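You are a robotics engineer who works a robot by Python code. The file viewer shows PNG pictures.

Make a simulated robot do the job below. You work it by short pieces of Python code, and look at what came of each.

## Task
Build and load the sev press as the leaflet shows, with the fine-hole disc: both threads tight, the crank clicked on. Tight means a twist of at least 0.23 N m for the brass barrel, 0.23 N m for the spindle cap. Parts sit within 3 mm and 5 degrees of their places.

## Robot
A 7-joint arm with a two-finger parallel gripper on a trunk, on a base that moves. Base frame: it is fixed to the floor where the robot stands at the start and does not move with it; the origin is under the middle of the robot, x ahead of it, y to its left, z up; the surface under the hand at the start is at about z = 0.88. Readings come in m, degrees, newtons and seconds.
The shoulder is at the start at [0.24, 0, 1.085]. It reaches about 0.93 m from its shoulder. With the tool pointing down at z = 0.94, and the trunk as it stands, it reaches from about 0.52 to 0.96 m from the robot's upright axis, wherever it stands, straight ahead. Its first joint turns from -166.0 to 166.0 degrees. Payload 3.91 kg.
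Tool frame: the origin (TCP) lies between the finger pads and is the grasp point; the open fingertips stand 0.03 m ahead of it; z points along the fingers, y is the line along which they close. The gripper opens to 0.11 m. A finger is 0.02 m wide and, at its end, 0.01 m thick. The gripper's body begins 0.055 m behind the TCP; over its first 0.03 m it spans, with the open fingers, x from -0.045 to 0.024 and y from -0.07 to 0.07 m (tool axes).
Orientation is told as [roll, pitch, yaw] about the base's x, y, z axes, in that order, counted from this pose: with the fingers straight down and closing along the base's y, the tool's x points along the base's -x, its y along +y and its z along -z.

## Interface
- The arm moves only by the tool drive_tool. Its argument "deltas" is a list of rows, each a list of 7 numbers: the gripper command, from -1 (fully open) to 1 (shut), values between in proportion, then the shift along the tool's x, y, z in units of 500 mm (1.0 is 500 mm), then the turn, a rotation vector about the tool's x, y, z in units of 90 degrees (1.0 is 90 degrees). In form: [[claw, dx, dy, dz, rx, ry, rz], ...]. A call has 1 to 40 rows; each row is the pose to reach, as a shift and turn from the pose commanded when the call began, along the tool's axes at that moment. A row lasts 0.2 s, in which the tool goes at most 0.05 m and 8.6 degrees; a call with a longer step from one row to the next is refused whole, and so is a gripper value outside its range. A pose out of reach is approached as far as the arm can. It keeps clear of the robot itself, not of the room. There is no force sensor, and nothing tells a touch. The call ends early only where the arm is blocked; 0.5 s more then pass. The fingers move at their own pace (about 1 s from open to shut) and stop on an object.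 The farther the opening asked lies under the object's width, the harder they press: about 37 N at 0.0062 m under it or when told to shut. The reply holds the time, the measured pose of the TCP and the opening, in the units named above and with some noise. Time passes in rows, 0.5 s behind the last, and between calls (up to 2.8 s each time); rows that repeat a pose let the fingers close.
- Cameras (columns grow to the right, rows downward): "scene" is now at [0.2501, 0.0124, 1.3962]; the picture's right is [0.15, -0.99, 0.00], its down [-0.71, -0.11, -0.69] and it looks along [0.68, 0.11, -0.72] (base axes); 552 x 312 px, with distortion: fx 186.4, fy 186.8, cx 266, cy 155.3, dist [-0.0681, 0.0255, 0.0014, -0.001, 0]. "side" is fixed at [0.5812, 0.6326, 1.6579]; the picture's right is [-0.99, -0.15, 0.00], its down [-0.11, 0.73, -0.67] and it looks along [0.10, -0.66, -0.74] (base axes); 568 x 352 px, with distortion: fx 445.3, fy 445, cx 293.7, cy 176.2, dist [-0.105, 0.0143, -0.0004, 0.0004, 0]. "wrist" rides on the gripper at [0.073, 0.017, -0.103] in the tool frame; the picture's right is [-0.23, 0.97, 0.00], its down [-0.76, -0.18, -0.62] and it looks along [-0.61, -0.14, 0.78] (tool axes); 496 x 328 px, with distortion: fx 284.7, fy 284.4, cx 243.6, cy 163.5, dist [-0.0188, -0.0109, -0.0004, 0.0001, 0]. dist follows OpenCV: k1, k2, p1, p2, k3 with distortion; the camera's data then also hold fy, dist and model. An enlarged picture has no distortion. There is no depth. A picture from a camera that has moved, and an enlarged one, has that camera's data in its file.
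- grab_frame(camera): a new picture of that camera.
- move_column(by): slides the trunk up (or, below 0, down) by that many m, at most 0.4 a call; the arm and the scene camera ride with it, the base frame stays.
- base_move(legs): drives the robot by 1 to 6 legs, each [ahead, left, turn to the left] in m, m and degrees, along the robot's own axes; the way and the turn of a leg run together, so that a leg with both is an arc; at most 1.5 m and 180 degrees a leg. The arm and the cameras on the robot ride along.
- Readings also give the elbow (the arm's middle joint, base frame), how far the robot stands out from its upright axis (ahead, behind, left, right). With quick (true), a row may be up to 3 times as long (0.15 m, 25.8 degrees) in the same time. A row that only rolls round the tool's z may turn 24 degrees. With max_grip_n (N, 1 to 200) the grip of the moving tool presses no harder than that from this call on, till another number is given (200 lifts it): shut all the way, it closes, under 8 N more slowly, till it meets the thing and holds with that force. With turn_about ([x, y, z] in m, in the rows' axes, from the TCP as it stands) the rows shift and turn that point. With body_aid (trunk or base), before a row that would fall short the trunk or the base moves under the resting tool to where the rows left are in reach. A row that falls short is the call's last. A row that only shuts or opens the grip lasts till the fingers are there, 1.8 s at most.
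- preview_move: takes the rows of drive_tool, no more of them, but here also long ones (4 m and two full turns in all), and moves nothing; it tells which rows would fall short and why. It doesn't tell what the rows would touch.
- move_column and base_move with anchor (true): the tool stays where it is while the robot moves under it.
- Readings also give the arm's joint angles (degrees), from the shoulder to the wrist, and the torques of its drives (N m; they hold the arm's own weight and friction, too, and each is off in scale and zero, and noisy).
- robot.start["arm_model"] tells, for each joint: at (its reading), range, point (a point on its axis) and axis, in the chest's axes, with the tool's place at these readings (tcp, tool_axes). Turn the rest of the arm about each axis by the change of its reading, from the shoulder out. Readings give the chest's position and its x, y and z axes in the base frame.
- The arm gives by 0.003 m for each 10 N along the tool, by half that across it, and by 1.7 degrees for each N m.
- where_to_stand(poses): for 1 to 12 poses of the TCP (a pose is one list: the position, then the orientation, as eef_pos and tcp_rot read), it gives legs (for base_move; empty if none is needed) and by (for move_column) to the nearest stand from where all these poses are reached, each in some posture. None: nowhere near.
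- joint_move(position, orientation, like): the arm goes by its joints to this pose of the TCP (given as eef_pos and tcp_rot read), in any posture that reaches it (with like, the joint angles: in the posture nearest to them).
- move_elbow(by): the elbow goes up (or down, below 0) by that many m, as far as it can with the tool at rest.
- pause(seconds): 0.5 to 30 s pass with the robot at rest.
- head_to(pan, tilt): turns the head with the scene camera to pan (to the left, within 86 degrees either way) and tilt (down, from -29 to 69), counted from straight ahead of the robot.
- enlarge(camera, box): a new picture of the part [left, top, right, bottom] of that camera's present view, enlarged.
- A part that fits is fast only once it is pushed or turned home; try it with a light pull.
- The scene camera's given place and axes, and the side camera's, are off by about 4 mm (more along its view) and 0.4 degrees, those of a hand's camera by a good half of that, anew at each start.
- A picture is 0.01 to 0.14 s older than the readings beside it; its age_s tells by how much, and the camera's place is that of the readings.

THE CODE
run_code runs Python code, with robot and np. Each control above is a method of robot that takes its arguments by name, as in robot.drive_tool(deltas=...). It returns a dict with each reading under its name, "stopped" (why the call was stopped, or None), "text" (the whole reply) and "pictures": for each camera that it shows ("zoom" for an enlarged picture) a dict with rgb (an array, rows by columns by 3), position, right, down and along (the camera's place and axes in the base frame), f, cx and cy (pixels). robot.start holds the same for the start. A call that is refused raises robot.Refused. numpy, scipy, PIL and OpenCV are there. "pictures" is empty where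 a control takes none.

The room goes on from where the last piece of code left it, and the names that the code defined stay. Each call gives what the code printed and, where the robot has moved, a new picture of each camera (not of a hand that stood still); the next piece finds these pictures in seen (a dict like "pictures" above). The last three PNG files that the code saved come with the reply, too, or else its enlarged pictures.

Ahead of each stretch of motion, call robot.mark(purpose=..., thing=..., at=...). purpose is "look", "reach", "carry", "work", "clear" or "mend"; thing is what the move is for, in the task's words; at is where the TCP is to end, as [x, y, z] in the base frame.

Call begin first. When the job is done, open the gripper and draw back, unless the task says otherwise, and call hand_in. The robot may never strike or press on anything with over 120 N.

Request:
begin()

```text
The code runs in /workdir/runs/start0.
clock: 0.0
eef_pos: [0.5237, 0.0236, 1.2234]
tcp_rot: [-0.1, -0.1, 0.0]
opening: 0.11
joint angles: [66.4, 117.5, -45.7, 114.9, -43.2, 111.5, -110.7]
joint torques: [0.11, 9.87, 5.92, -6.12, 0.09, 0.06, 0.1]
elbow: [0.3846, -0.2707, 1.2726]
trunk travel left (down, up): [-0.6, 0.082]
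robot x, y, heading: [0.0016, -0.0011, -0.0]
stands out: [0.571, 0.34, 0.34, 0.34]
chest position: [0.1397, 0.0004, 1.0845]
chest axes: [[1.0, 0.0, 0.0], [0.0, 1.0, 0.0], [0.0, 0.0, 1.0]]
head pan, tilt: [8.8, 46.3]
at 0 s; pictures: scene, wrist, side
```

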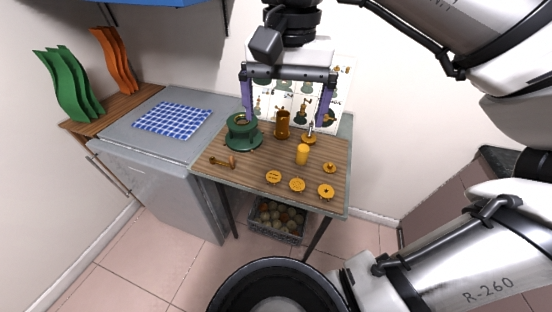

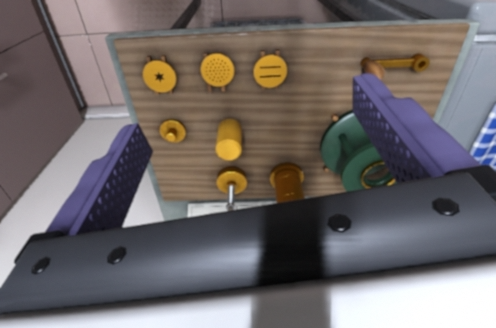

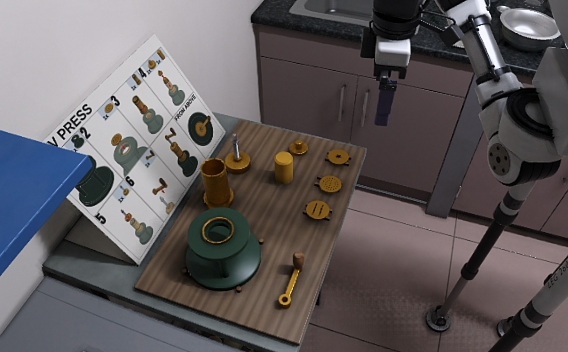

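```python
from PIL import Image
import cv2, json
print({k:(v if k!='pictures' else None) for k,v in robot.start.items()})
def save(p,name):
    Image.fromarray(p['rgb']).save(name)
def zoom(cam,box,name=None):
    r=robot.enlarge(camera=cam,box=box)
    p=r['pictures']['zoom']
    if name: save(p,name)
    return p
z1=zoom('side',[30,25,235,275],'a.png')
z2=zoom('scene',[235,45,365,145],'b.png')
z3=zoom('side',[170,120,370,320],'c.png')
print({k:v for k,v in z1.items() if k!='rgb'}, z1['rgb'].shape)
```

```text
{'stopped': None, 'text': 'clock: 0.0\neef_pos: [0.5237, 0.0236, 1.2234]\ntcp_rot: [-0.1, -0.1, 0.0]\nopening: 0.11\njoint angles: [66.4, 117.5, -45.7, 114.9, -43.2, 111.5, -110.7]\njoint torques: [0.11, 9.87, 5.92, -6.12, 0.09, 0.06, 0.1]\nelbow: [0.3846, -0.2707, 1.2726]\ntrunk travel left (down, up): [-0.6, 0.082]\nrobot x, y, heading: [0.0016, -0.0011, -0.0]\nstands out: [0.571, 0.34, 0.34, 0.34]\nchest position: [0.1397, 0.0004, 1.0845]\nchest axes: [[1.0, 0.0, 0.0], [0.0, 1.0, 0.0], [0.0, 0.0, 1.0]]\nhead pan, tilt: [8.8, 46.3]', 'clock': 0.0, 'eef_pos': [0.5237, 0.0236, 1.2234], 'tcp_rot': [-0.1, -0.1, 0.0], 'opening': 0.11, 'joint angles': [66.4, 117.5, -45.7, 114.9, -43.2, 111.5, -110.7], 'joint torques': [0.11, 9.87, 5.92, -6.12, 0.09, 0.06, 0.1], 'elbow': [0.3846, -0.2707, 1.2726], 'trunk travel left (down, up)': [-0.6, 0.082], 'robot x, y, heading': [0.0016, -0.0011, -0.0], 'stands out': [0.571, 0.34, 0.34, 0.34], 'chest position': [0.1397, 0.0004, 1.0845], 'chest axes': [[1.0, 0.0, 0.0], [0.0, 1.0, 0.0], [0.0, 0.0, 1.0]], 'head pan, tilt': [8.8, 46.3], 'pictures': None, 'arm_model': {'at': [66.4, 117.48, -45.73, 114.92, -43.15, 111.52, -110.73], 'range': [[-164.0, 164.0], [-66.0, 124.0], [-147.0, 147.0], [2.0, 147.0], [-164.0, 164.0], [-115.0, 115.0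], [-172.0, 172.0]], 'point': [[0.1, 0.0, 0.1], [0.1, 0.0, 0.0], [0.1384, -0.0878, 0.0498], [0.2465, -0.2722, 0.1879], [0.3035, -0.1893, 0.2542], [0.3839, 0.0237, 0.3441], [0.384, 0.0237, 0.2741]], 'axis': [[0.0, 0.0, -1.0], [-0.9164, -0.4003, 0.0], [0.3552, -0.813, 0.4614], [-0.7719, 0.0233, 0.6353], [0.3285, 0.8702, 0.3673], [-0.9354, 0.3536, -0.0012], [0.0013, 0.0001, -1.0]], 'slides': [False, False, False, False, False, False, False], 'tcp': [0.3842, 0.0238, 0.1391], 'tool_axes': [[-1.0, -0.0005, -0.0013], [-0.0005, 1.0, 0.0001], [0.0013, 0.0001, -1.0]]}}
{'position': array([0.5812, 0.6326, 1.6579]), 'right': array([-0.9893, -0.1458,  0.    ]), 'down': array([-0.1083,  0.7349, -0.6695]), 'along': array([ 0.0976, -0.6623, -0.7428]), 'f': 594.8, 'cx': 423.7, 'cy': 212.7, 'age_s': 0.122} (351, 568, 3)
at 0 s; pictures: a.png, b.png, c.png
```

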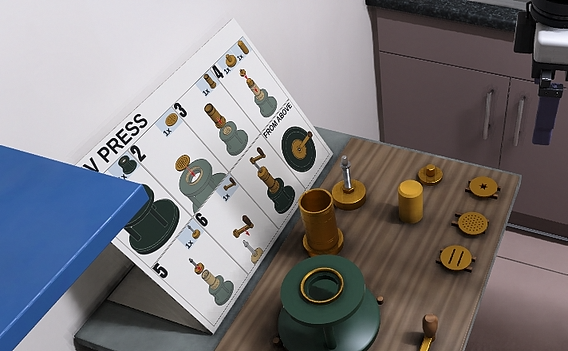

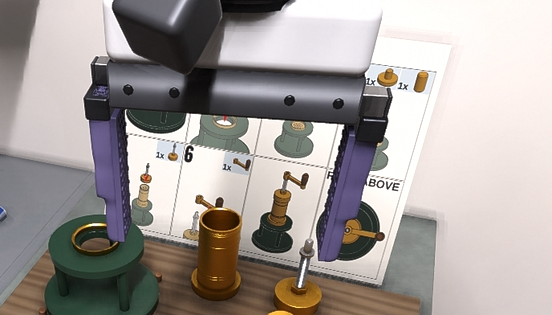

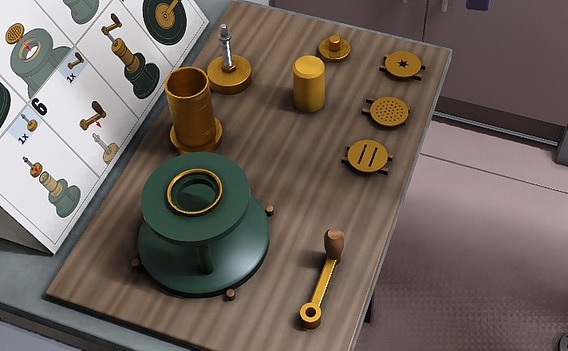

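```python
def cam_info(p): return {k:v for k,v in p.items() if k!='rgb'}
print(cam_info(robot.start['pictures']['side']));print(cam_info(robot.start['pictures']['scene']));print(cam_info(robot.start['pictures']['wrist']))
def mosaic(cam,x0,y0,x1,y1,S=6):
    base=robot.grab_frame(camera=cam)['pictures'][cam]
    H,W=base['rgb'].shape[:2]
    w,h=W/S,H/S
    tiles=[]
    xs=np.arange(x0,x1,w*0.8); ys=np.arange(y0,y1,h*0.8)
    for y in ys:
        for x in xs:
            xx=min(x,W-w-1); yy=min(y,H-h-1)
            tiles.append(zoom(cam,[float(xx),float(yy),float(xx+w),float(yy+h)]))
    t0=tiles[0]; F=np.mean([t['f'] for t in tiles])
    # normalized coords extents
    ext=np.array([[(0-t['cx'])/t['f'],(0-t['cy'])/t['f'],(t['rgb'].shape[1]-t['cx'])/t['f'],(t['rgb'].shape[0]-t['cy'])/t['f']] for t in tiles])
    u0,v0,u1,v1=ext[:,0].min(),ext[:,1].min(),ext[:,2].max(),ext[:,3].max()
    Wm,Hm=int((u1-u0)*F),int((v1-v0)*F)
    cx,cy=-u0*F,-v0*F
    acc=np.zeros((Hm,Wm,3));ws=np.zeros((Hm,Wm,1))
    for t in tiles:
        s=F/t['f']
        M=np.array([[s,0,cx-s*t['cx']],[0,s,cy-s*t['cy']]])
        hh,ww=t['rgb'].shape[:2]
        wt=np.minimum(np.minimum(np.arange(hh)+1,hh-np.arange(hh))[:,None],np.minimum(np.arange(ww)+1,ww-np.arange(ww))[None,:]).astype(np.float32)
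        im=cv2.warpAffine(t['rgb'].astype(np.float32),M,(Wm,Hm),flags=cv2.INTER_CUBIC,borderMode=cv2.BORDER_REPLICATE)
        wm=cv2.warpAffine(wt,M,(Wm,Hm))[:,:,None]
        acc+=im*wm; ws+=wm
    out=dict(t0); out['rgb']=np.clip(acc/np.maximum(ws,1e-6),0,255).astype(np.uint8); out['f']=F; out['cx']=cx; out['cy']=cy
    return out
L=mosaic('side',35,28,225,265)
save(L,'a.png'); print(cam_info(L),L['rgb'].shape)
```

```text
{'position': array([0.5812, 0.6326, 1.6579]), 'right': array([-0.9893, -0.1458,  0.    ]), 'down': array([-0.1083,  0.7349, -0.6695]), 'along': array([ 0.0976, -0.6623, -0.7428]), 'f': 445.3, 'cx': 293.7, 'cy': 176.2, 'fy': 445.0, 'dist': array([-0.105 ,  0.0143, -0.0004,  0.0004,  0.    ]), 'model': 'radial', 'age_s': 0.122}
{'position': array([0.2501, 0.0124, 1.3962]), 'right': array([ 0.1537, -0.9881,  0.    ]), 'down': array([-0.7149, -0.1112, -0.6903]), 'along': array([ 0.6821,  0.1061, -0.7235]), 'f': 186.4, 'cx': 266.0, 'cy': 155.3, 'fy': 186.8, 'dist': array([-0.0681,  0.0255,  0.0014, -0.001 ,  0.    ]), 'model': 'radial', 'age_s': 0.051}
{'position': array([0.4515, 0.0404, 1.3272]), 'right': array([0.2249, 0.9744, 0.0013]), 'down': array([ 0.7609, -0.1765,  0.6244]), 'along': array([ 0.6087, -0.1394, -0.7811]), 'f': 284.7, 'cx': 243.6, 'cy': 163.5, 'fy': 284.4, 'dist': array([-0.0188, -0.0109, -0.0004,  0.0001,  0.    ]), 'model': 'radial', 'age_s': 0.051}
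{'position': array([0.5812, 0.6326, 1.6579]), 'right': array([-0.9893, -0.1458,  0.    ]), 'down': array([-0.1083,  0.7349, -0.6695]), 'along': array([ 0.0976, -0.6623, -0.7428]), 'f': np.float64(2531.0055555555555), 'cx': np.float64(1546.1948320681408), 'cy': np.float64(886.3296511386735), 'age_s': 0.122} (1755, 1480, 3)
at 0 s; pictures: a.png
```

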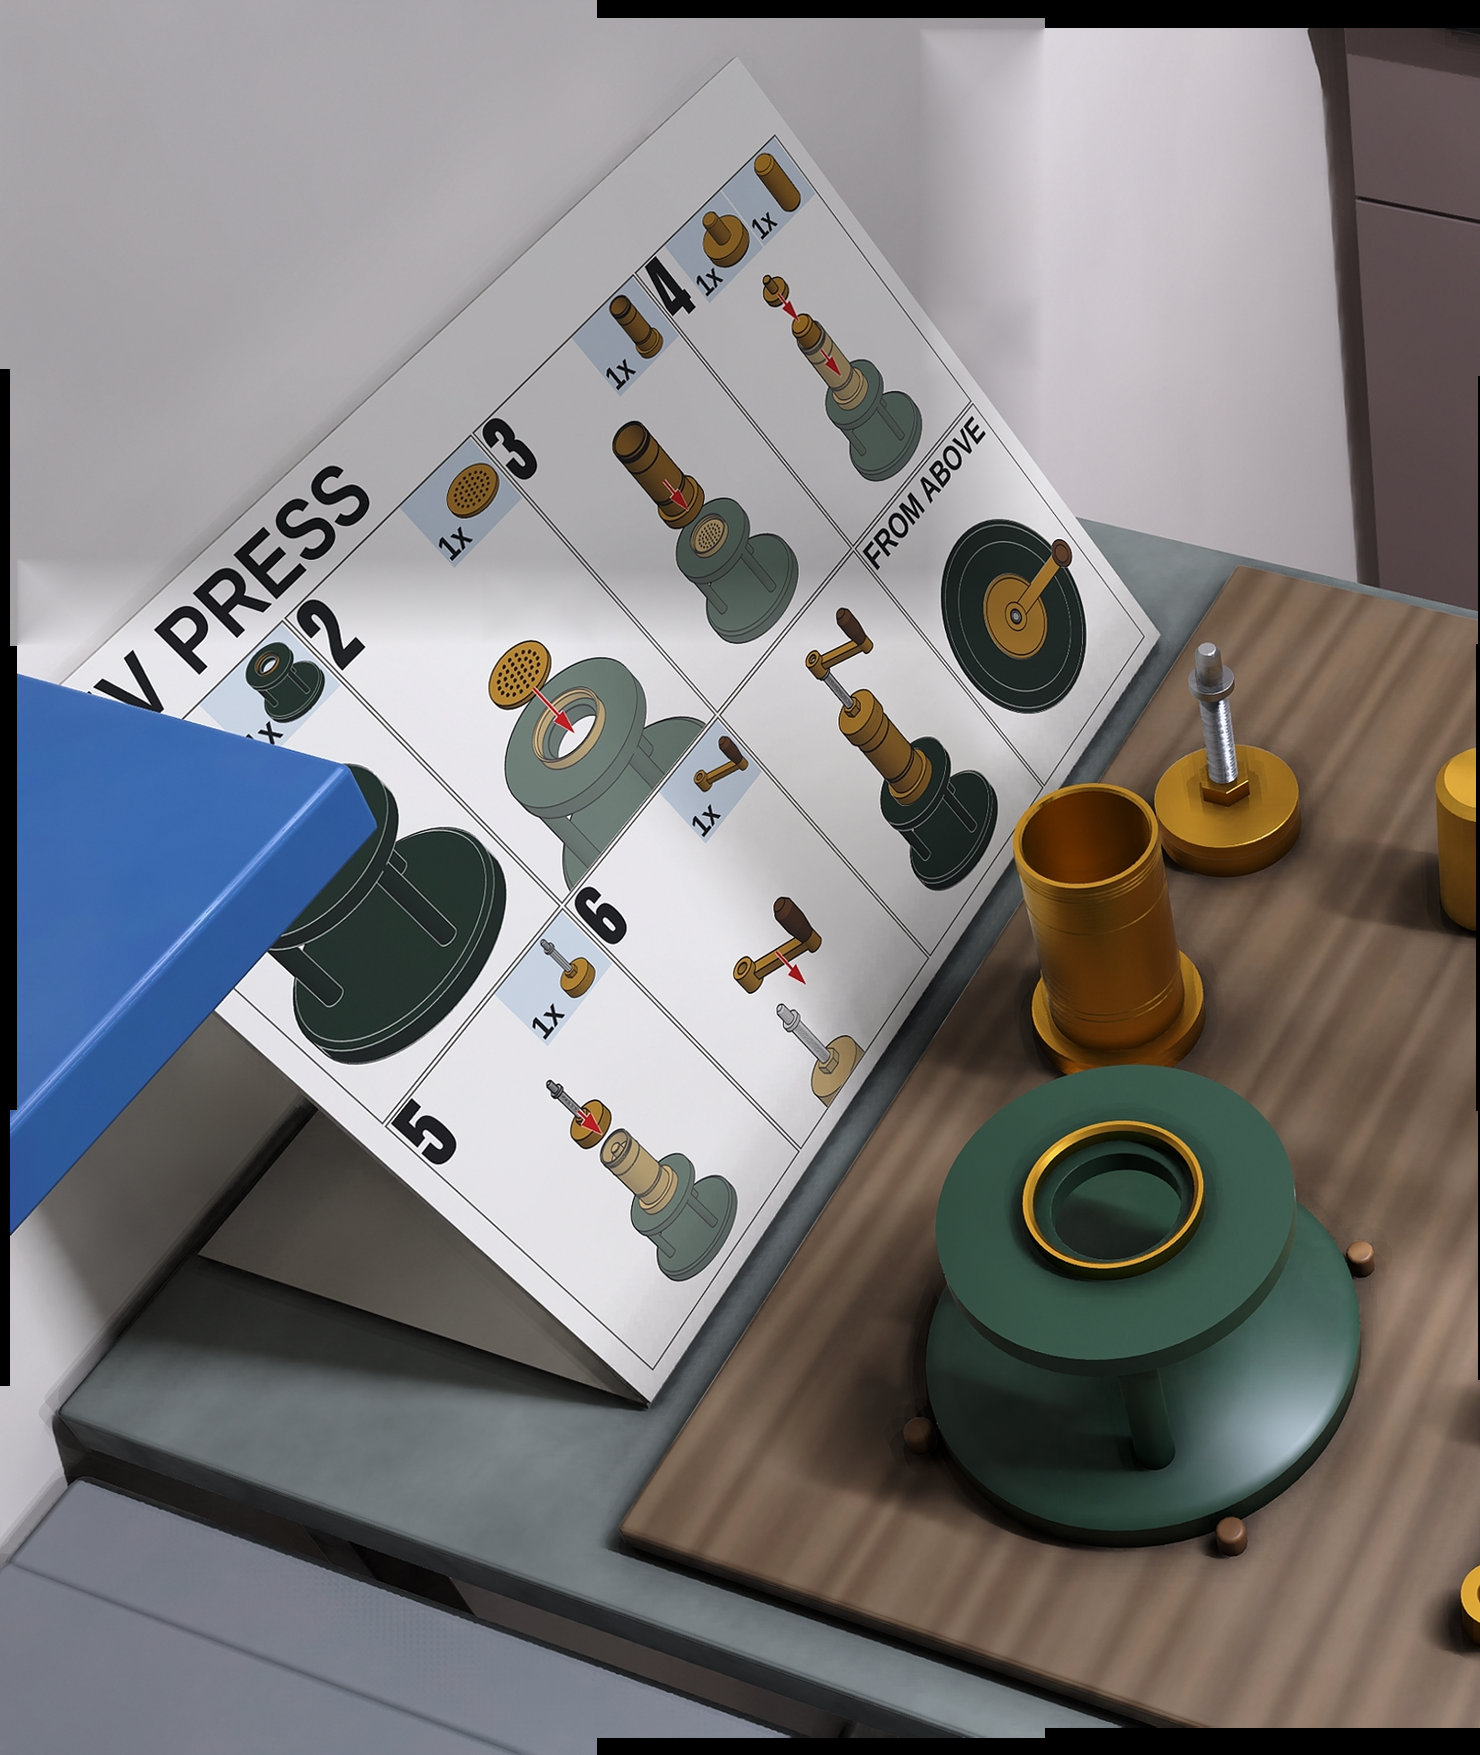

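```python
src=np.float32([[738,57],[1160,635],[650,1405],[218,1015]])
# use grid inner corners: compute homography from known points
src=np.float32([[776,136],[1145,636],[655,1369],[384,1122]])
# fallback: panel corners: top right, bottom right, bottom-left, mid-left
H=cv2.getPerspectiveTransform(np.float32([[776,136],[1145,636],[802,1150],[288,619]]),np.float32([[1950,150],[1950,1350],[500,1350],[500,150]]))
R=cv2.warpPerspective(L['rgb'],H,(2000,1400),flags=cv2.INTER_CUBIC)
Image.fromarray(R).save('a.png')
SP=mosaic('side',175,125,365,315); save(SP,'b.png'); print(cam_info(SP),SP['rgb'].shape)
SC=mosaic('scene',200,95,340,205); save(SC,'c.png'); print(cam_info(SC),SC['rgb'].shape)
```

```text
{'position': array([0.5812, 0.6326, 1.6579]), 'right': array([-0.9893, -0.1458,  0.    ]), 'down': array([-0.1083,  0.7349, -0.6695]), 'along': array([ 0.0976, -0.6623, -0.7428]), 'f': np.float64(2596.8466666666664), 'cx': np.float64(718.9629619309209), 'cy': np.float64(301.4733434469855), 'age_s': 0.122} (1348, 1490, 3)
{'position': array([0.2501, 0.0124, 1.3962]), 'right': array([ 0.1537, -0.9881,  0.    ]), 'down': array([-0.7149, -0.1112, -0.6903]), 'along': array([ 0.6821,  0.1061, -0.7235]), 'f': np.float64(1097.1499999999999), 'cx': np.float64(394.52789072426935), 'cy': np.float64(364.94269874861976), 'age_s': 0.051} (817, 997, 3)
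at 0 s; pictures: a.png, b.png, c.png
```

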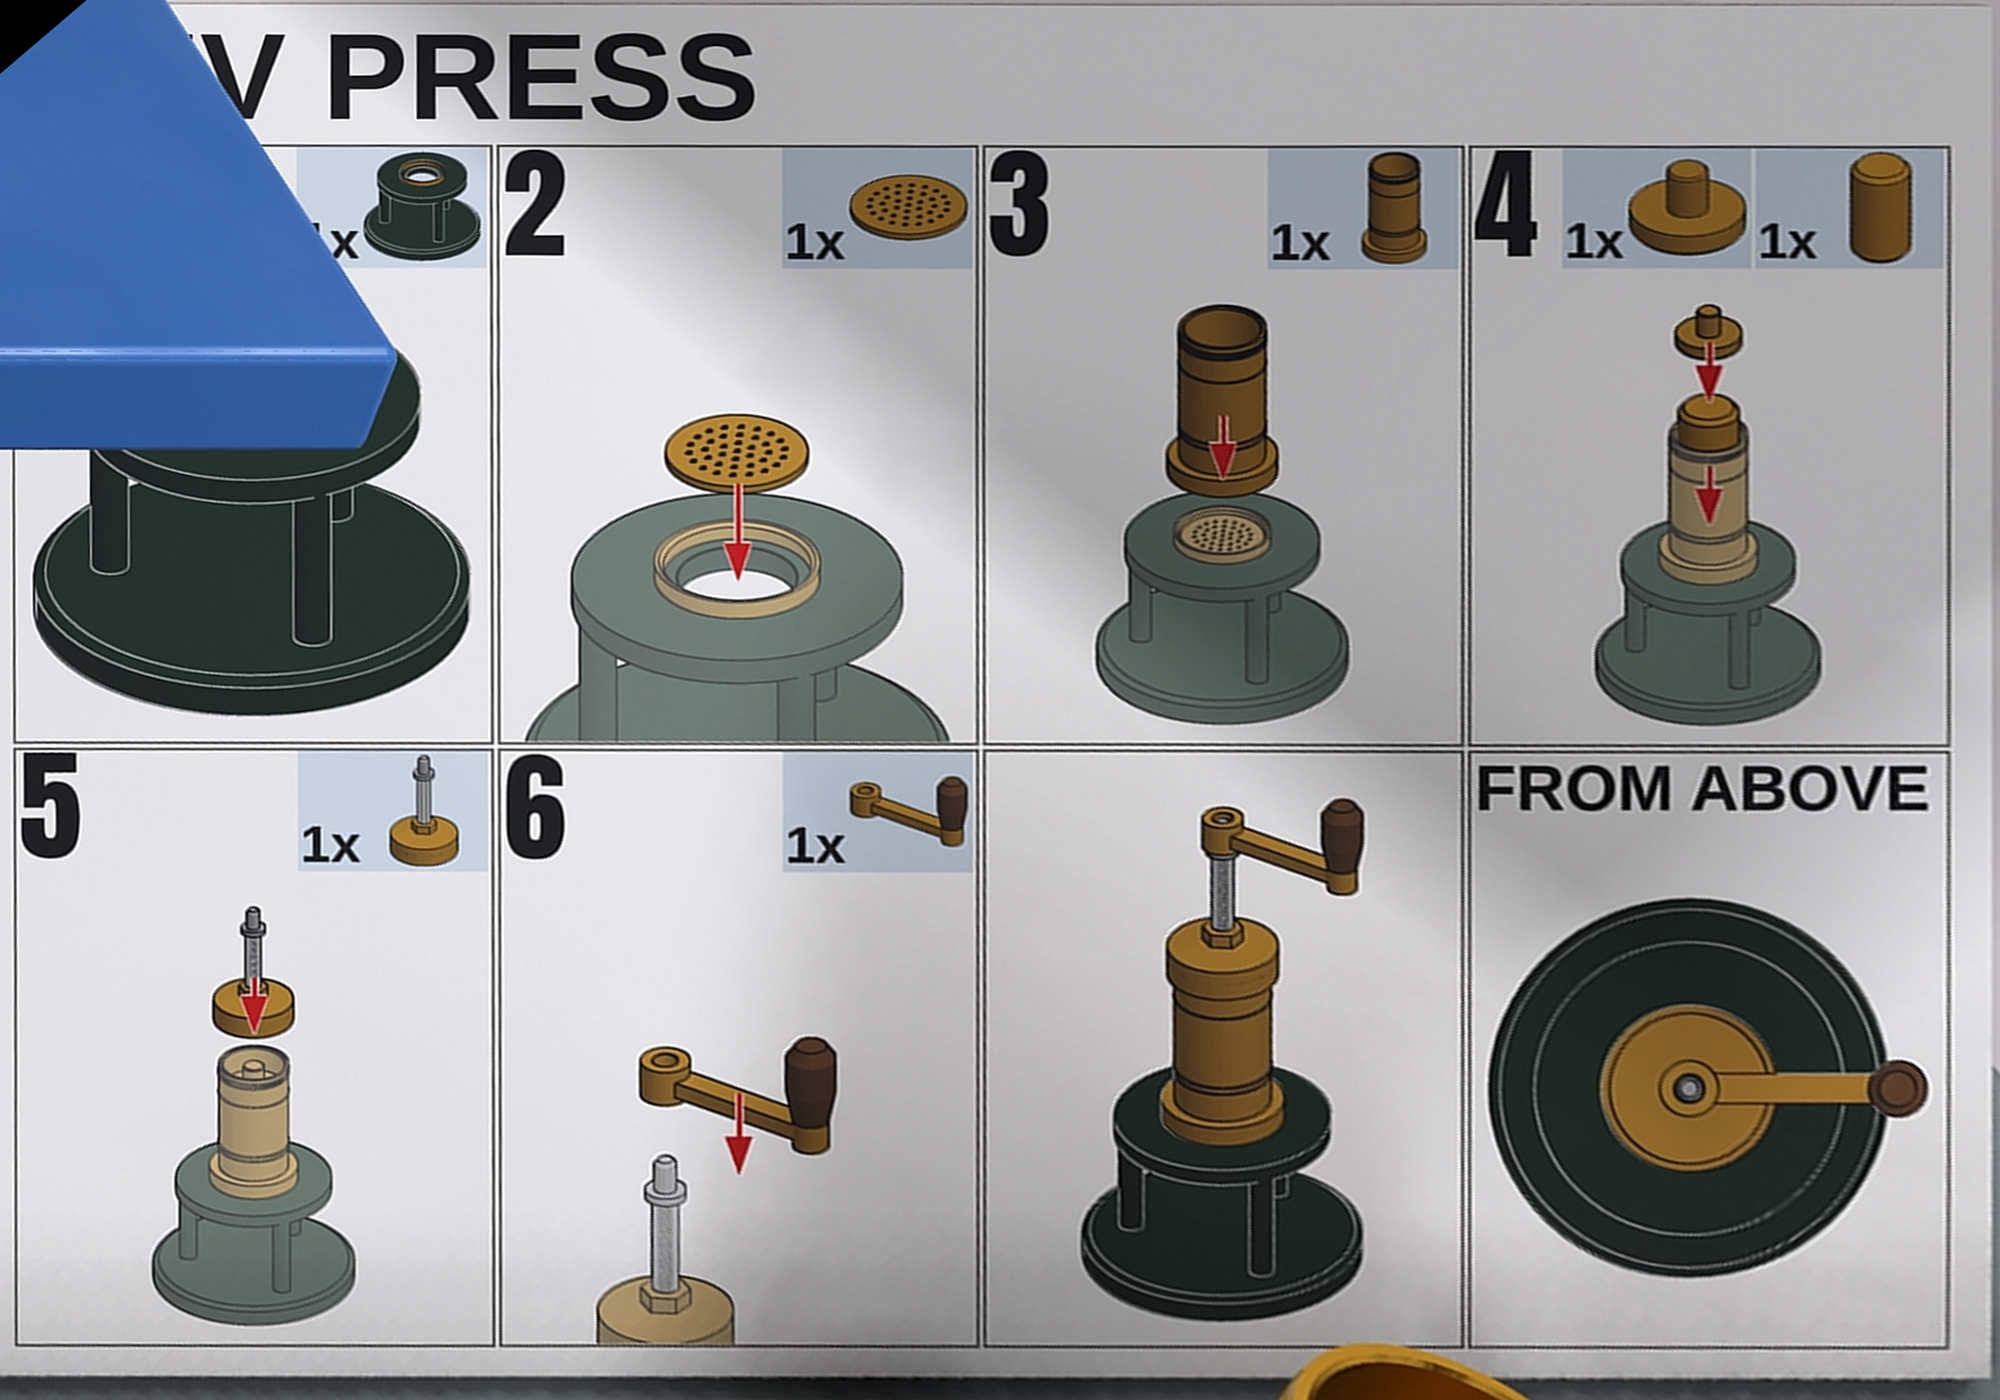

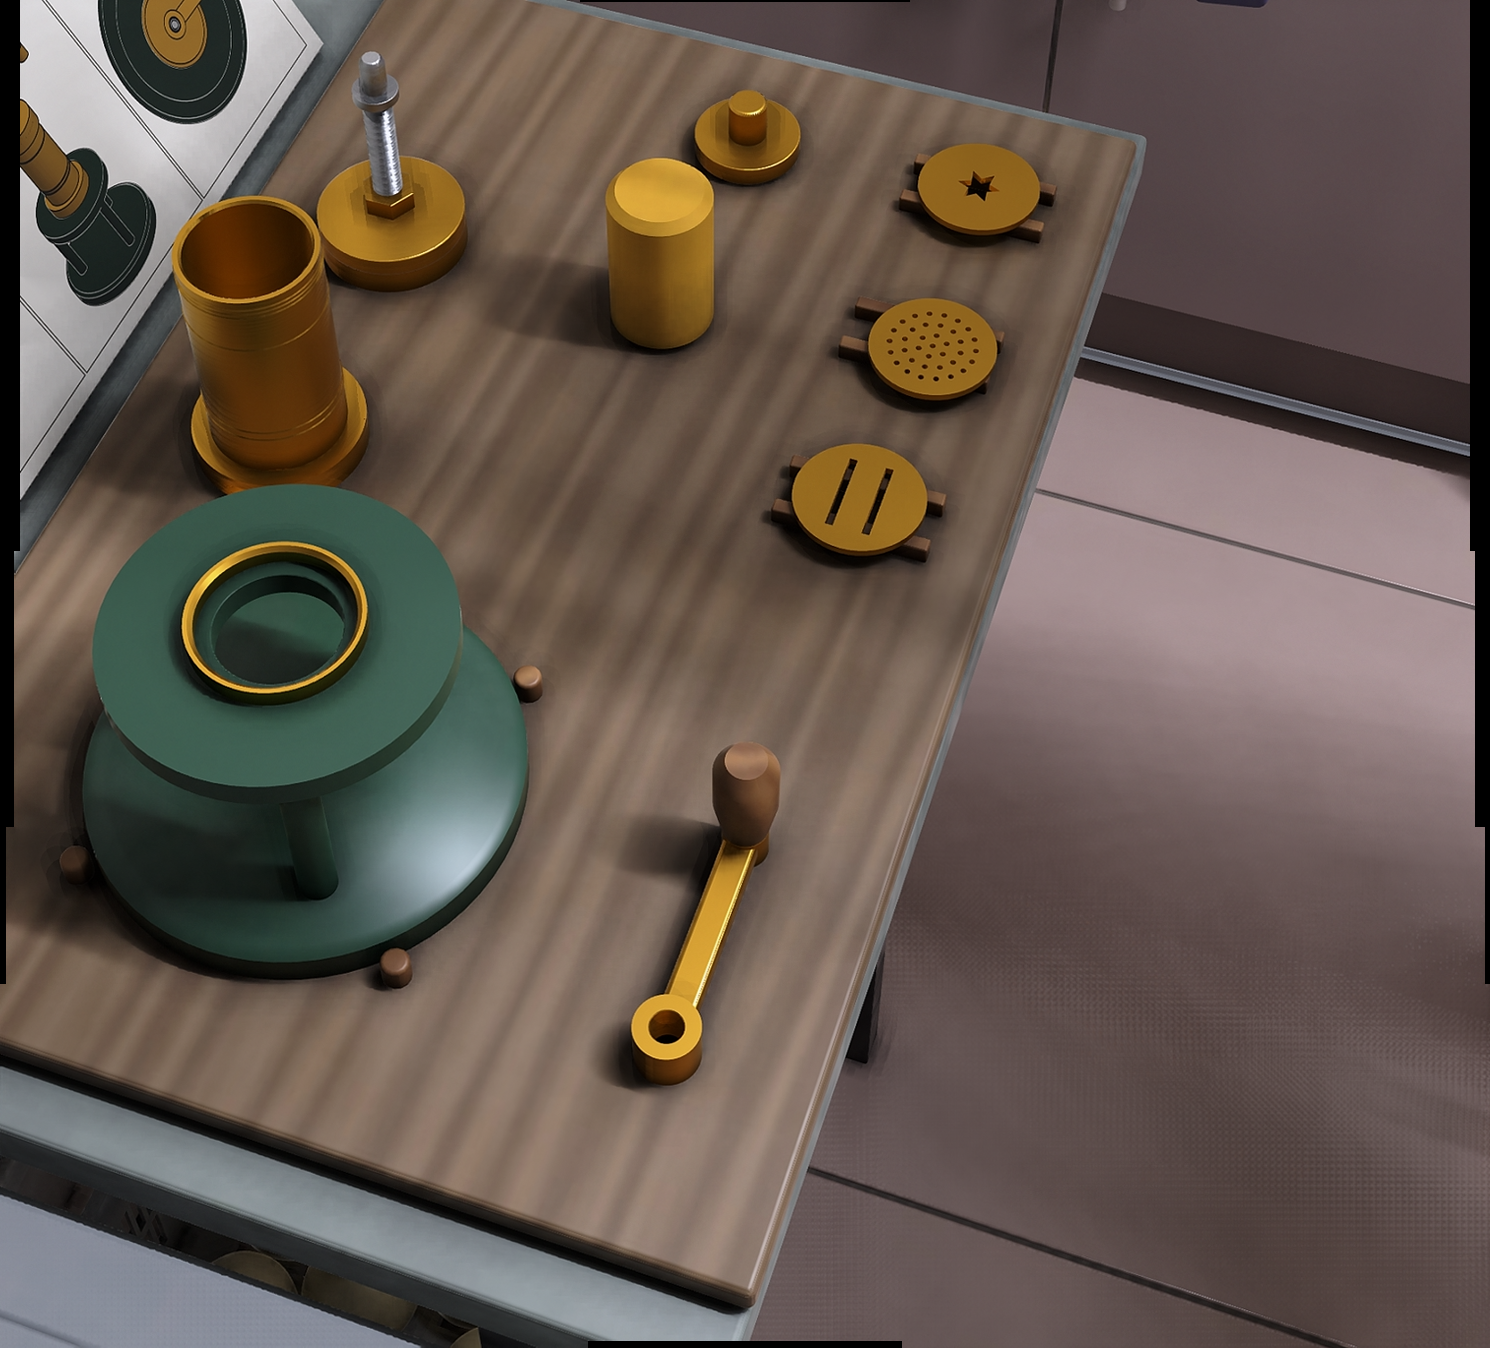

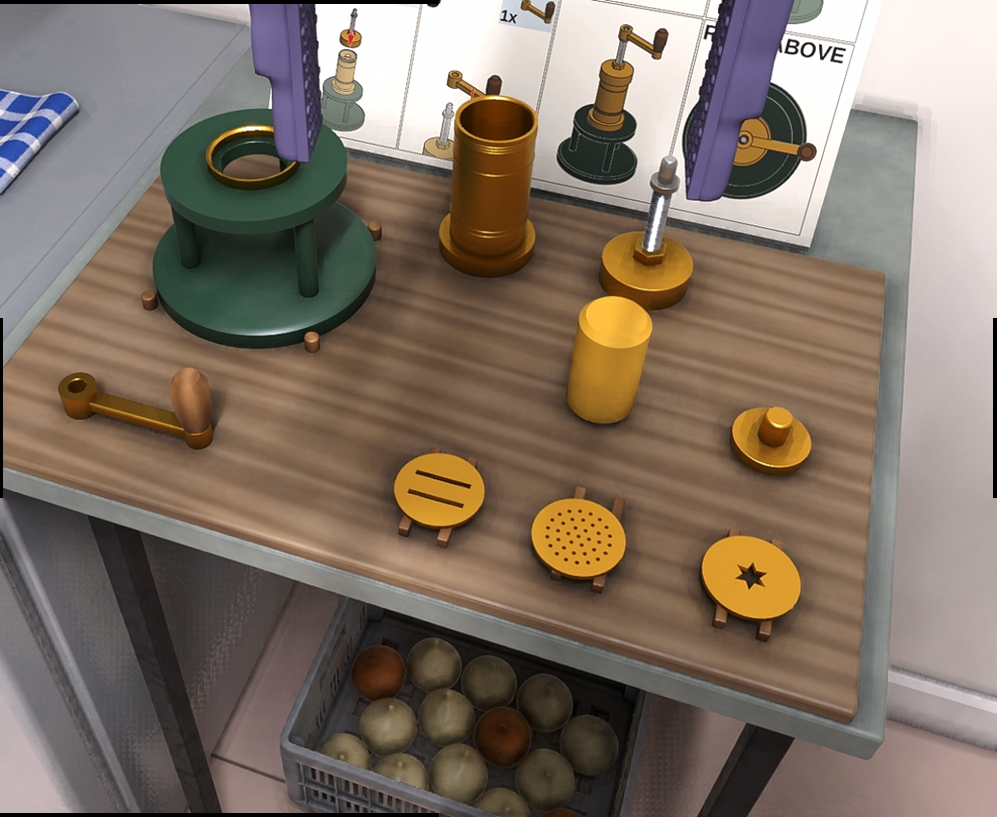

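```python
WP=mosaic('wrist',125,35,430,205); save(WP,'a.png'); print(cam_info(WP),WP['rgb'].shape)
```

```text
{'position': array([0.4515, 0.0404, 1.3272]), 'right': array([0.2249, 0.9744, 0.0013]), 'down': array([ 0.7609, -0.1765,  0.6244]), 'along': array([ 0.6087, -0.1394, -0.7811]), 'f': np.float64(1664.0900000000001), 'cx': np.float64(703.9607406959884), 'cy': np.float64(770.5674142545907), 'age_s': 0.051} (1114, 2075, 3)
at 0 s; pictures: none, as the robot has not moved
```

View /workdir/runs/start0/a.png

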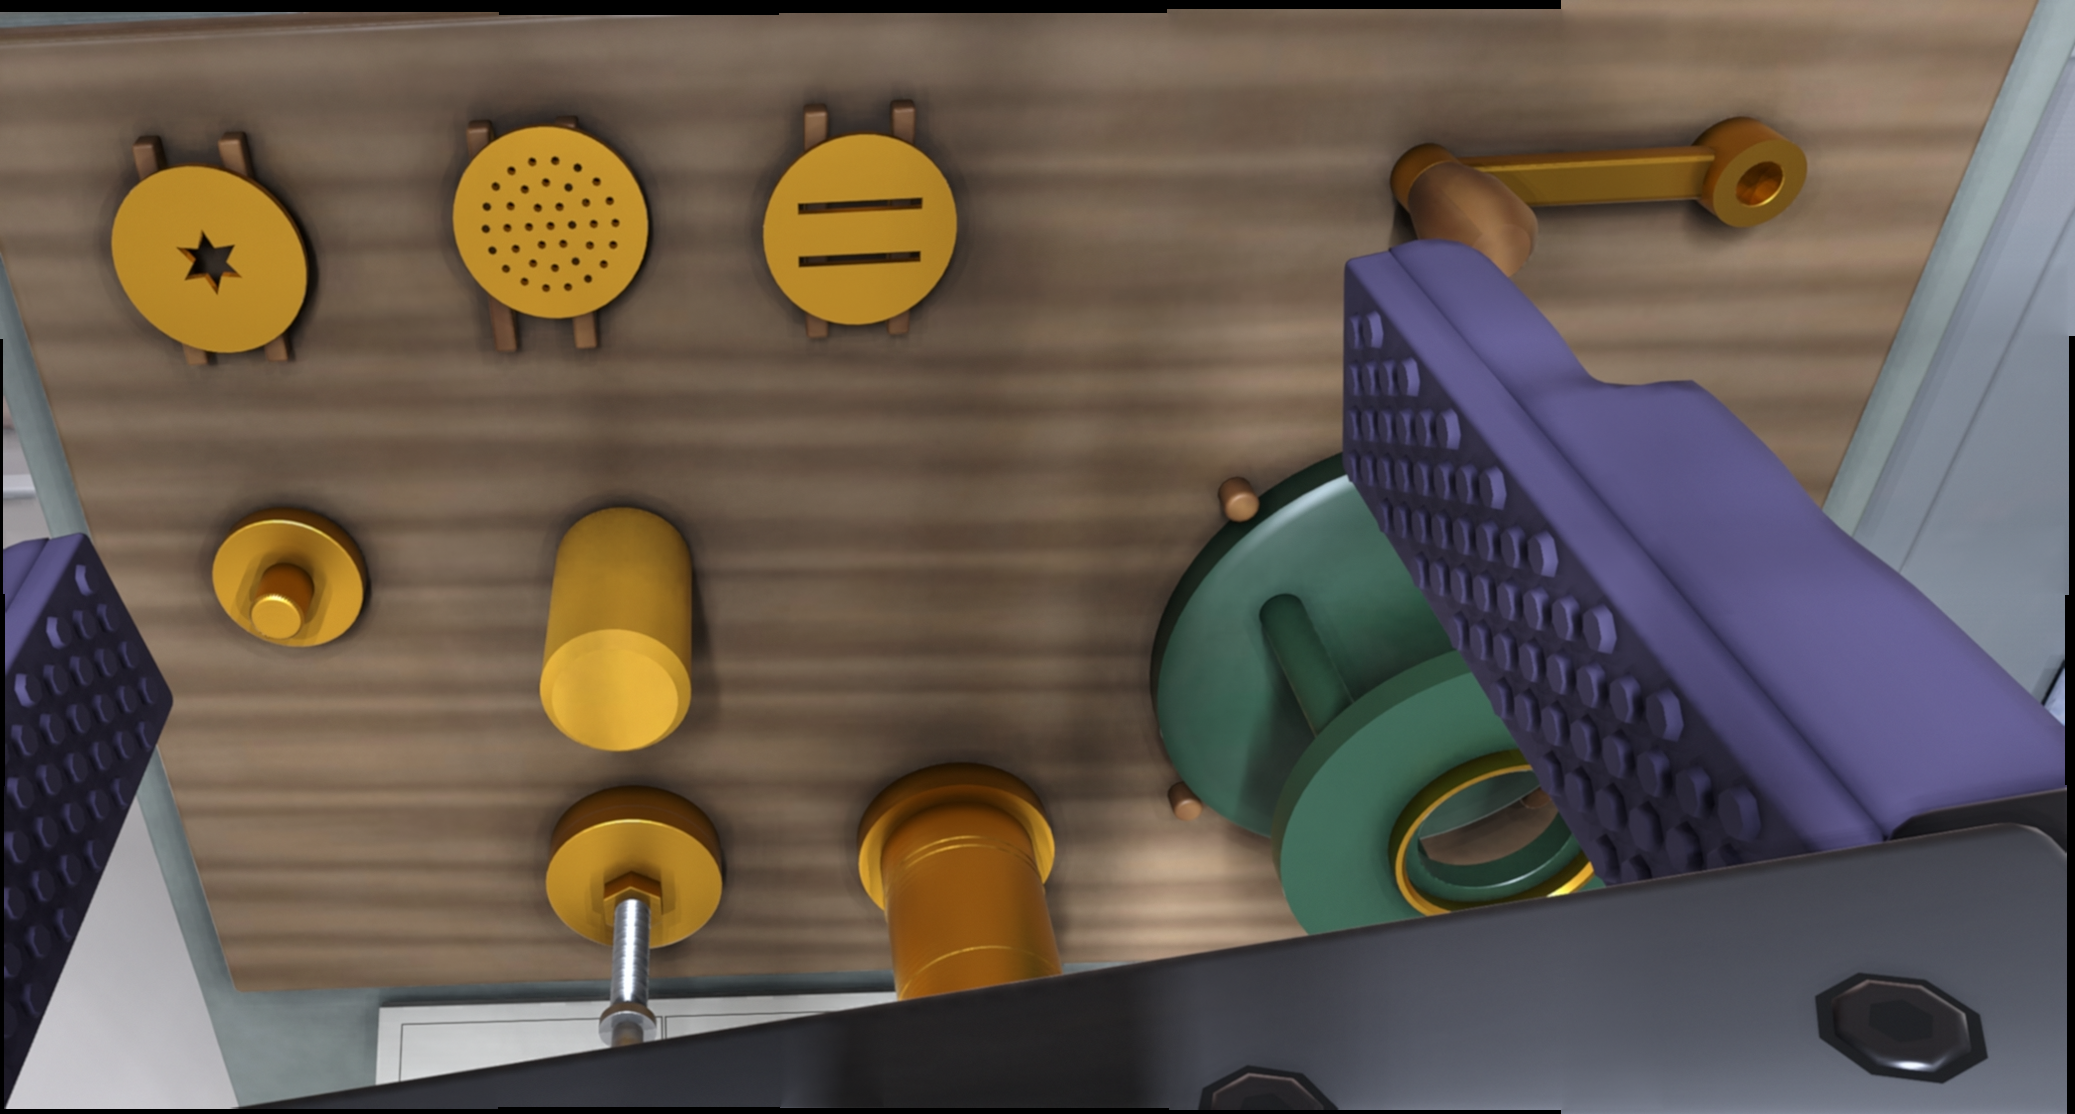

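```python
from scipy.spatial.transform import Rotation as Rot
from scipy.optimize import least_squares
np.set_printoptions(precision=4,suppress=True,linewidth=150)
def camR(p):
    M=np.array([p['right'],p['down'],p['along']],float).T
    U,_,Vt=np.linalg.svd(M); return U@Vt
def proj(p,X):
    Y=(np.atleast_2d(X)-p['position'])@camR(p)
    return np.c_[p['f']*Y[:,0]/Y[:,2]+p['cx'],p['f']*Y[:,1]/Y[:,2]+p['cy']]
def ray(p,uv):
    d=camR(p)@np.array([(uv[0]-p['cx'])/p['f'],(uv[1]-p['cy'])/p['f'],1]); return d/np.linalg.norm(d)
def atz(p,uv,z):
    d=ray(p,uv); return p['position']+d*(z-p['position'][2])/d[2]
def tri(obs):
    A=np.zeros((3,3));b=np.zeros(3)
    for p,uv in obs:
        d=ray(p,uv);M=np.eye(3)-np.outer(d,d);A+=M;b+=M@p['position']
    X=np.linalg.solve(A,b)
    return X,[np.linalg.norm(np.cross(X-p['position'],ray(p,uv))) for p,uv in obs]
def adj(p,d):
    q=dict(p); R=Rot.from_rotvec(d[3:6]).as_matrix()@camR(p)
    q['position']=p['position']+d[:3]; q['right'],q['down'],q['along']=R.T; return q
pts={'fine':[(933,346),(579,537),(551,224)],'star':[(979,186),(751,575),(209,260)],'slot':[(859.5,496),(439.5,489),(860,230)],
'piston':[(747,102),(779,418),(277,617)],'dough':[(660,190),(615,320),(615,699)],'hub':[(666,1026),(77,385),(1760,183)],
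'peg1':[(528,676),(312,338),(1241,505)],'ring':[(274,618),(252,153),None],'barrel':[(247,250),(496,116),None],'spindle':[(371,58),(669,160),None],
'peg2':[(396,961),(149,296),None],'knob':[(746,761),(187,376),None],'peg3':[None,(376,227),(1188,807)]}
cams=[SP,SC,WP]
for k,v in pts.items():
    X,e=tri([(c,u) for c,u in zip(cams,v) if u]); print(k,X,np.array(e)*1000)
```

```text
fine [ 0.5973 -0.0318  0.9052] [3.5893 3.923  1.4669]
star [ 0.5864 -0.1209  0.9057] [3.9263 4.1979 1.7925]
slot [0.6171 0.0456 0.9057] [3.2062 3.9579 1.9603]
piston [ 0.6845 -0.139   0.9221] [3.8096 3.9381 1.1505]
dough [ 0.704  -0.0406  0.9664] [3.6134 3.5482 1.3128]
hub [0.6533 0.2666 0.914 ] [2.9355 4.5249 2.9524]
peg1 [0.7223 0.1397 0.9049] [3.4646 4.5853 2.423 ]
ring [0.7888 0.1879 0.9947] [4.2561 4.2561]
barrel [0.836  0.0429 1.0038] [5.6104 5.6104]
spindle [ 0.818  -0.0655  0.9964] [4.4227 4.4227]
peg2 [0.7429 0.2537 0.908 ] [3.8497 3.8497]
knob [0.6398 0.1917 0.9511] [3.5463 3.5463]
peg3 [0.7968 0.11   0.9438] [0.4326 0.4326]
at 0 s; pictures: none, as the robot has not moved
```

```python
del pts['peg3']
names=list(pts)
X0=np.array([tri([(c,u) for c,u in zip(cams,pts[k]) if u])[0] for k in names])
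sig=[np.r_[[.004]*3,[np.radians(.4)]*3]/1.3,np.r_[[.004]*3,[np.radians(.4)]*3]/1.3,np.r_[[.0024]*3,[np.radians(.3)]*3]/1.3]
def res(x):
    cs=[adj(c,x[6*i:6*i+6]) for i,c in enumerate(cams)]
    X=x[18:].reshape(-1,3); r=[x[6*i:6*i+6]/sig[i] for i in range(3)]
    for k,P in zip(names,X):
        for c,u in zip(cs,pts[k]):
            if u: r.append((proj(c,P)[0]-u)/1.0)
    r.append([(X[0,2]-X[1,2])/.0002,(X[0,2]-X[2,2])/.0002])
    return np.concatenate(r)
s=least_squares(res,np.r_[np.zeros(18),X0.ravel()],x_scale=0.001)
print(s.x[:18].reshape(3,6)*[1000,1000,1000,57.3,57.3,57.3]); print(res(s.x)[18:].round(1))
P0=dict(zip(names,s.x[18:].reshape(-1,3)))
for k in names: print(k,P0[k])
cs=[adj(c,s.x[6*i:6*i+6]) for i,c in enumerate(cams)]
S,C,W=cs
def wid(c,a,b,z): return np.linalg.norm(atz(c,a,z)-atz(c,b,z))
print('disc',wid(S,(868,346),(998,346),P0['fine'][2]))
print('ring',wid(S,(181,620),(368,615),P0['ring'][2]))
print('barrel top',wid(S,(173,255),(321,246),P0['barrel'][2]))
print('dough',wid(S,(606,200),(714,200),P0['dough'][2]-.004))
print('piston',wid(S,(695,133),(801,133),P0['piston'][2]-.015))
print('hub',wid(S,(631,1026),(702,1026),P0['hub'][2]))
print('cap',wid(S,(317,210),(466,210),0.915))
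print('board corner',tri([(S,(1137,143)),(C,(853,712))]))
```

```text
[[-0.4231 -1.0154  2.9835 -0.0835 -0.0517  0.002 ]
 [ 0.4867  1.6479 -3.0291 -0.2628  0.2936  0.1079]
 [-0.0229 -0.2277  0.0164  0.0856 -0.0432 -0.0422]]
[-0.3 -0.3 -0.7 -0.4 -0.3 -0.3 -0.  -0.2 -0.2  1.6  0.2  0.6  0.5  0.2 -0.1 -0.2 -0.   0.3  0.1  0.5 -0.2 -0.6 -0.4  0.1 -0.2  0.3  1.3 -1.8  0.2
 -0.9  0.1  0.1  0.4  0.3  0.2  0.1  0.2  0.2  0.5 -0.1  0.1  0.1  0.1  0.1  0.2 -0.2 -0.5 -1.2 -1.4  1.7  0.1  0.3  0.4 -0.4  0.   0.   0.1 -0.1
 -0.1 -0.1 -0.2  0.2 -0.2  0.1]
fine [ 0.5959 -0.0323  0.9065]
star [ 0.5851 -0.1214  0.9065]
slot [0.6155 0.0446 0.9065]
piston [ 0.6832 -0.1392  0.923 ]
dough [ 0.7028 -0.0413  0.967 ]
hub [0.6519 0.2648 0.9133]
peg1 [0.721  0.1383 0.9044]
ring [0.7877 0.1856 0.992 ]
barrel [0.8347 0.0414 1.0016]
spindle [ 0.8169 -0.0669  0.9954]
peg2 [0.7416 0.2511 0.9046]
knob [0.6378 0.1891 0.9493]
disc 0.050125956172711816
ring 0.05833042845854712
barrel top 0.05123697537822622
dough 0.04056295149312363
piston 0.04401193957774541
hub 0.022005993971108157
cap 0.05960740932914872
board corner (array([ 0.5219, -0.1674,  0.8962]), [np.float64(0.0007196018273005186), np.float64(0.0007196018273004371)])
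at 0 s; pictures: none, as the robot has not moved
```

```python
from scipy.ndimage import map_coordinates, gaussian_filter
def circ(c,r,a=None,n=None):
    if a is None: a=np.linspace(0,2*np.pi,120)
    P=np.c_[r*np.cos(a),r*np.sin(a),0*a]
    if n is not None:
        n=np.array(n,float)/np.linalg.norm(n); v=np.cross([0,0,1],n); P=Rot.from_rotvec(v).apply(P)
    return P+np.array(c)
def overlay(p,circles,box=None,scale=2,name=None,ptsl=()):
    im=p['rgb']
    if box is None: box=[0,0,im.shape[1],im.shape[0]]
    x0,y0,x1,y1=[int(v) for v in box]
    M=np.array([[scale,0,-x0*scale],[0,scale,-y0*scale]],float)
    o=cv2.warpAffine(im,M,(int((x1-x0)*scale),int((y1-y0)*scale)),flags=cv2.INTER_CUBIC)
    for cc in circles:
        P=circ(cc[0],cc[1],np.linspace(0,2*np.pi,90),cc[2] if len(cc)>2 else None)
        for u in (proj(p,P)-[x0,y0])*scale: cv2.circle(o,(int(u[0]*16),int(u[1]*16)),12,(0,255,255),-1,cv2.LINE_AA,4)
    for u in ptsl: cv2.circle(o,(int((u[0]-x0)*scale*16),int((u[1]-y0)*scale*16)),16,(255,0,0),-1,cv2.LINE_AA,4)
    if name: Image.fromarray(o).save(name)
    return o
def boxat(p,X,w,h=None):
    u=proj(p,X)[0]; d=(np.array(X)-p['position'])@np.array(p['along']); s=p['f']/d; h=h or w
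    return [u[0]-w*s,u[1]-h*s,u[0]+w*s,u[1]+h*s]
def hcat(l):
    H=max(i.shape[0] for i in l); return np.concatenate([np.pad(i,((0,H-i.shape[0]),(0,4),(0,0))) for i in l],1)
def vcat(l):
    Wd=max(i.shape[1] for i in l); return np.concatenate([np.pad(i,((0,4),(0,Wd-i.shape[1]),(0,0))) for i in l],0)
def view(p,circles,X,w,h=None,px=600,ptsl=()):
    b=boxat(p,X,w,h); return overlay(p,circles,b,px/(b[2]-b[0]),ptsl=ptsl)
def sv(im,name): Image.fromarray(im).save(name)
zb=0.8945
r=P0['ring']; b=P0['barrel']; sp=P0['spindle']
def at(p,z): return np.array([p[0],p[1],z])
cl=[(r,.029),(at(r,r[2]-.007),.058),(at(r,r[2]-.007),.0215),(at(r,zb),.078)]
i1=hcat([view(c,cl,at(r,.95),.09,px=900) for c in (S,C)])
sv(i1,'a.png')
cl=[(b,.0256),(at(b,zb),.034),(at(b,zb+.014),.034),(at(sp,zb),.03),(at(sp,zb+.02),.03),(sp,.005)]
sv(hcat([view(c,cl,at((b+sp)/2,.95),.09,px=900) for c in (S,C)]),'b.png')
```

```text
at 0 s; pictures: a.png, b.png
```

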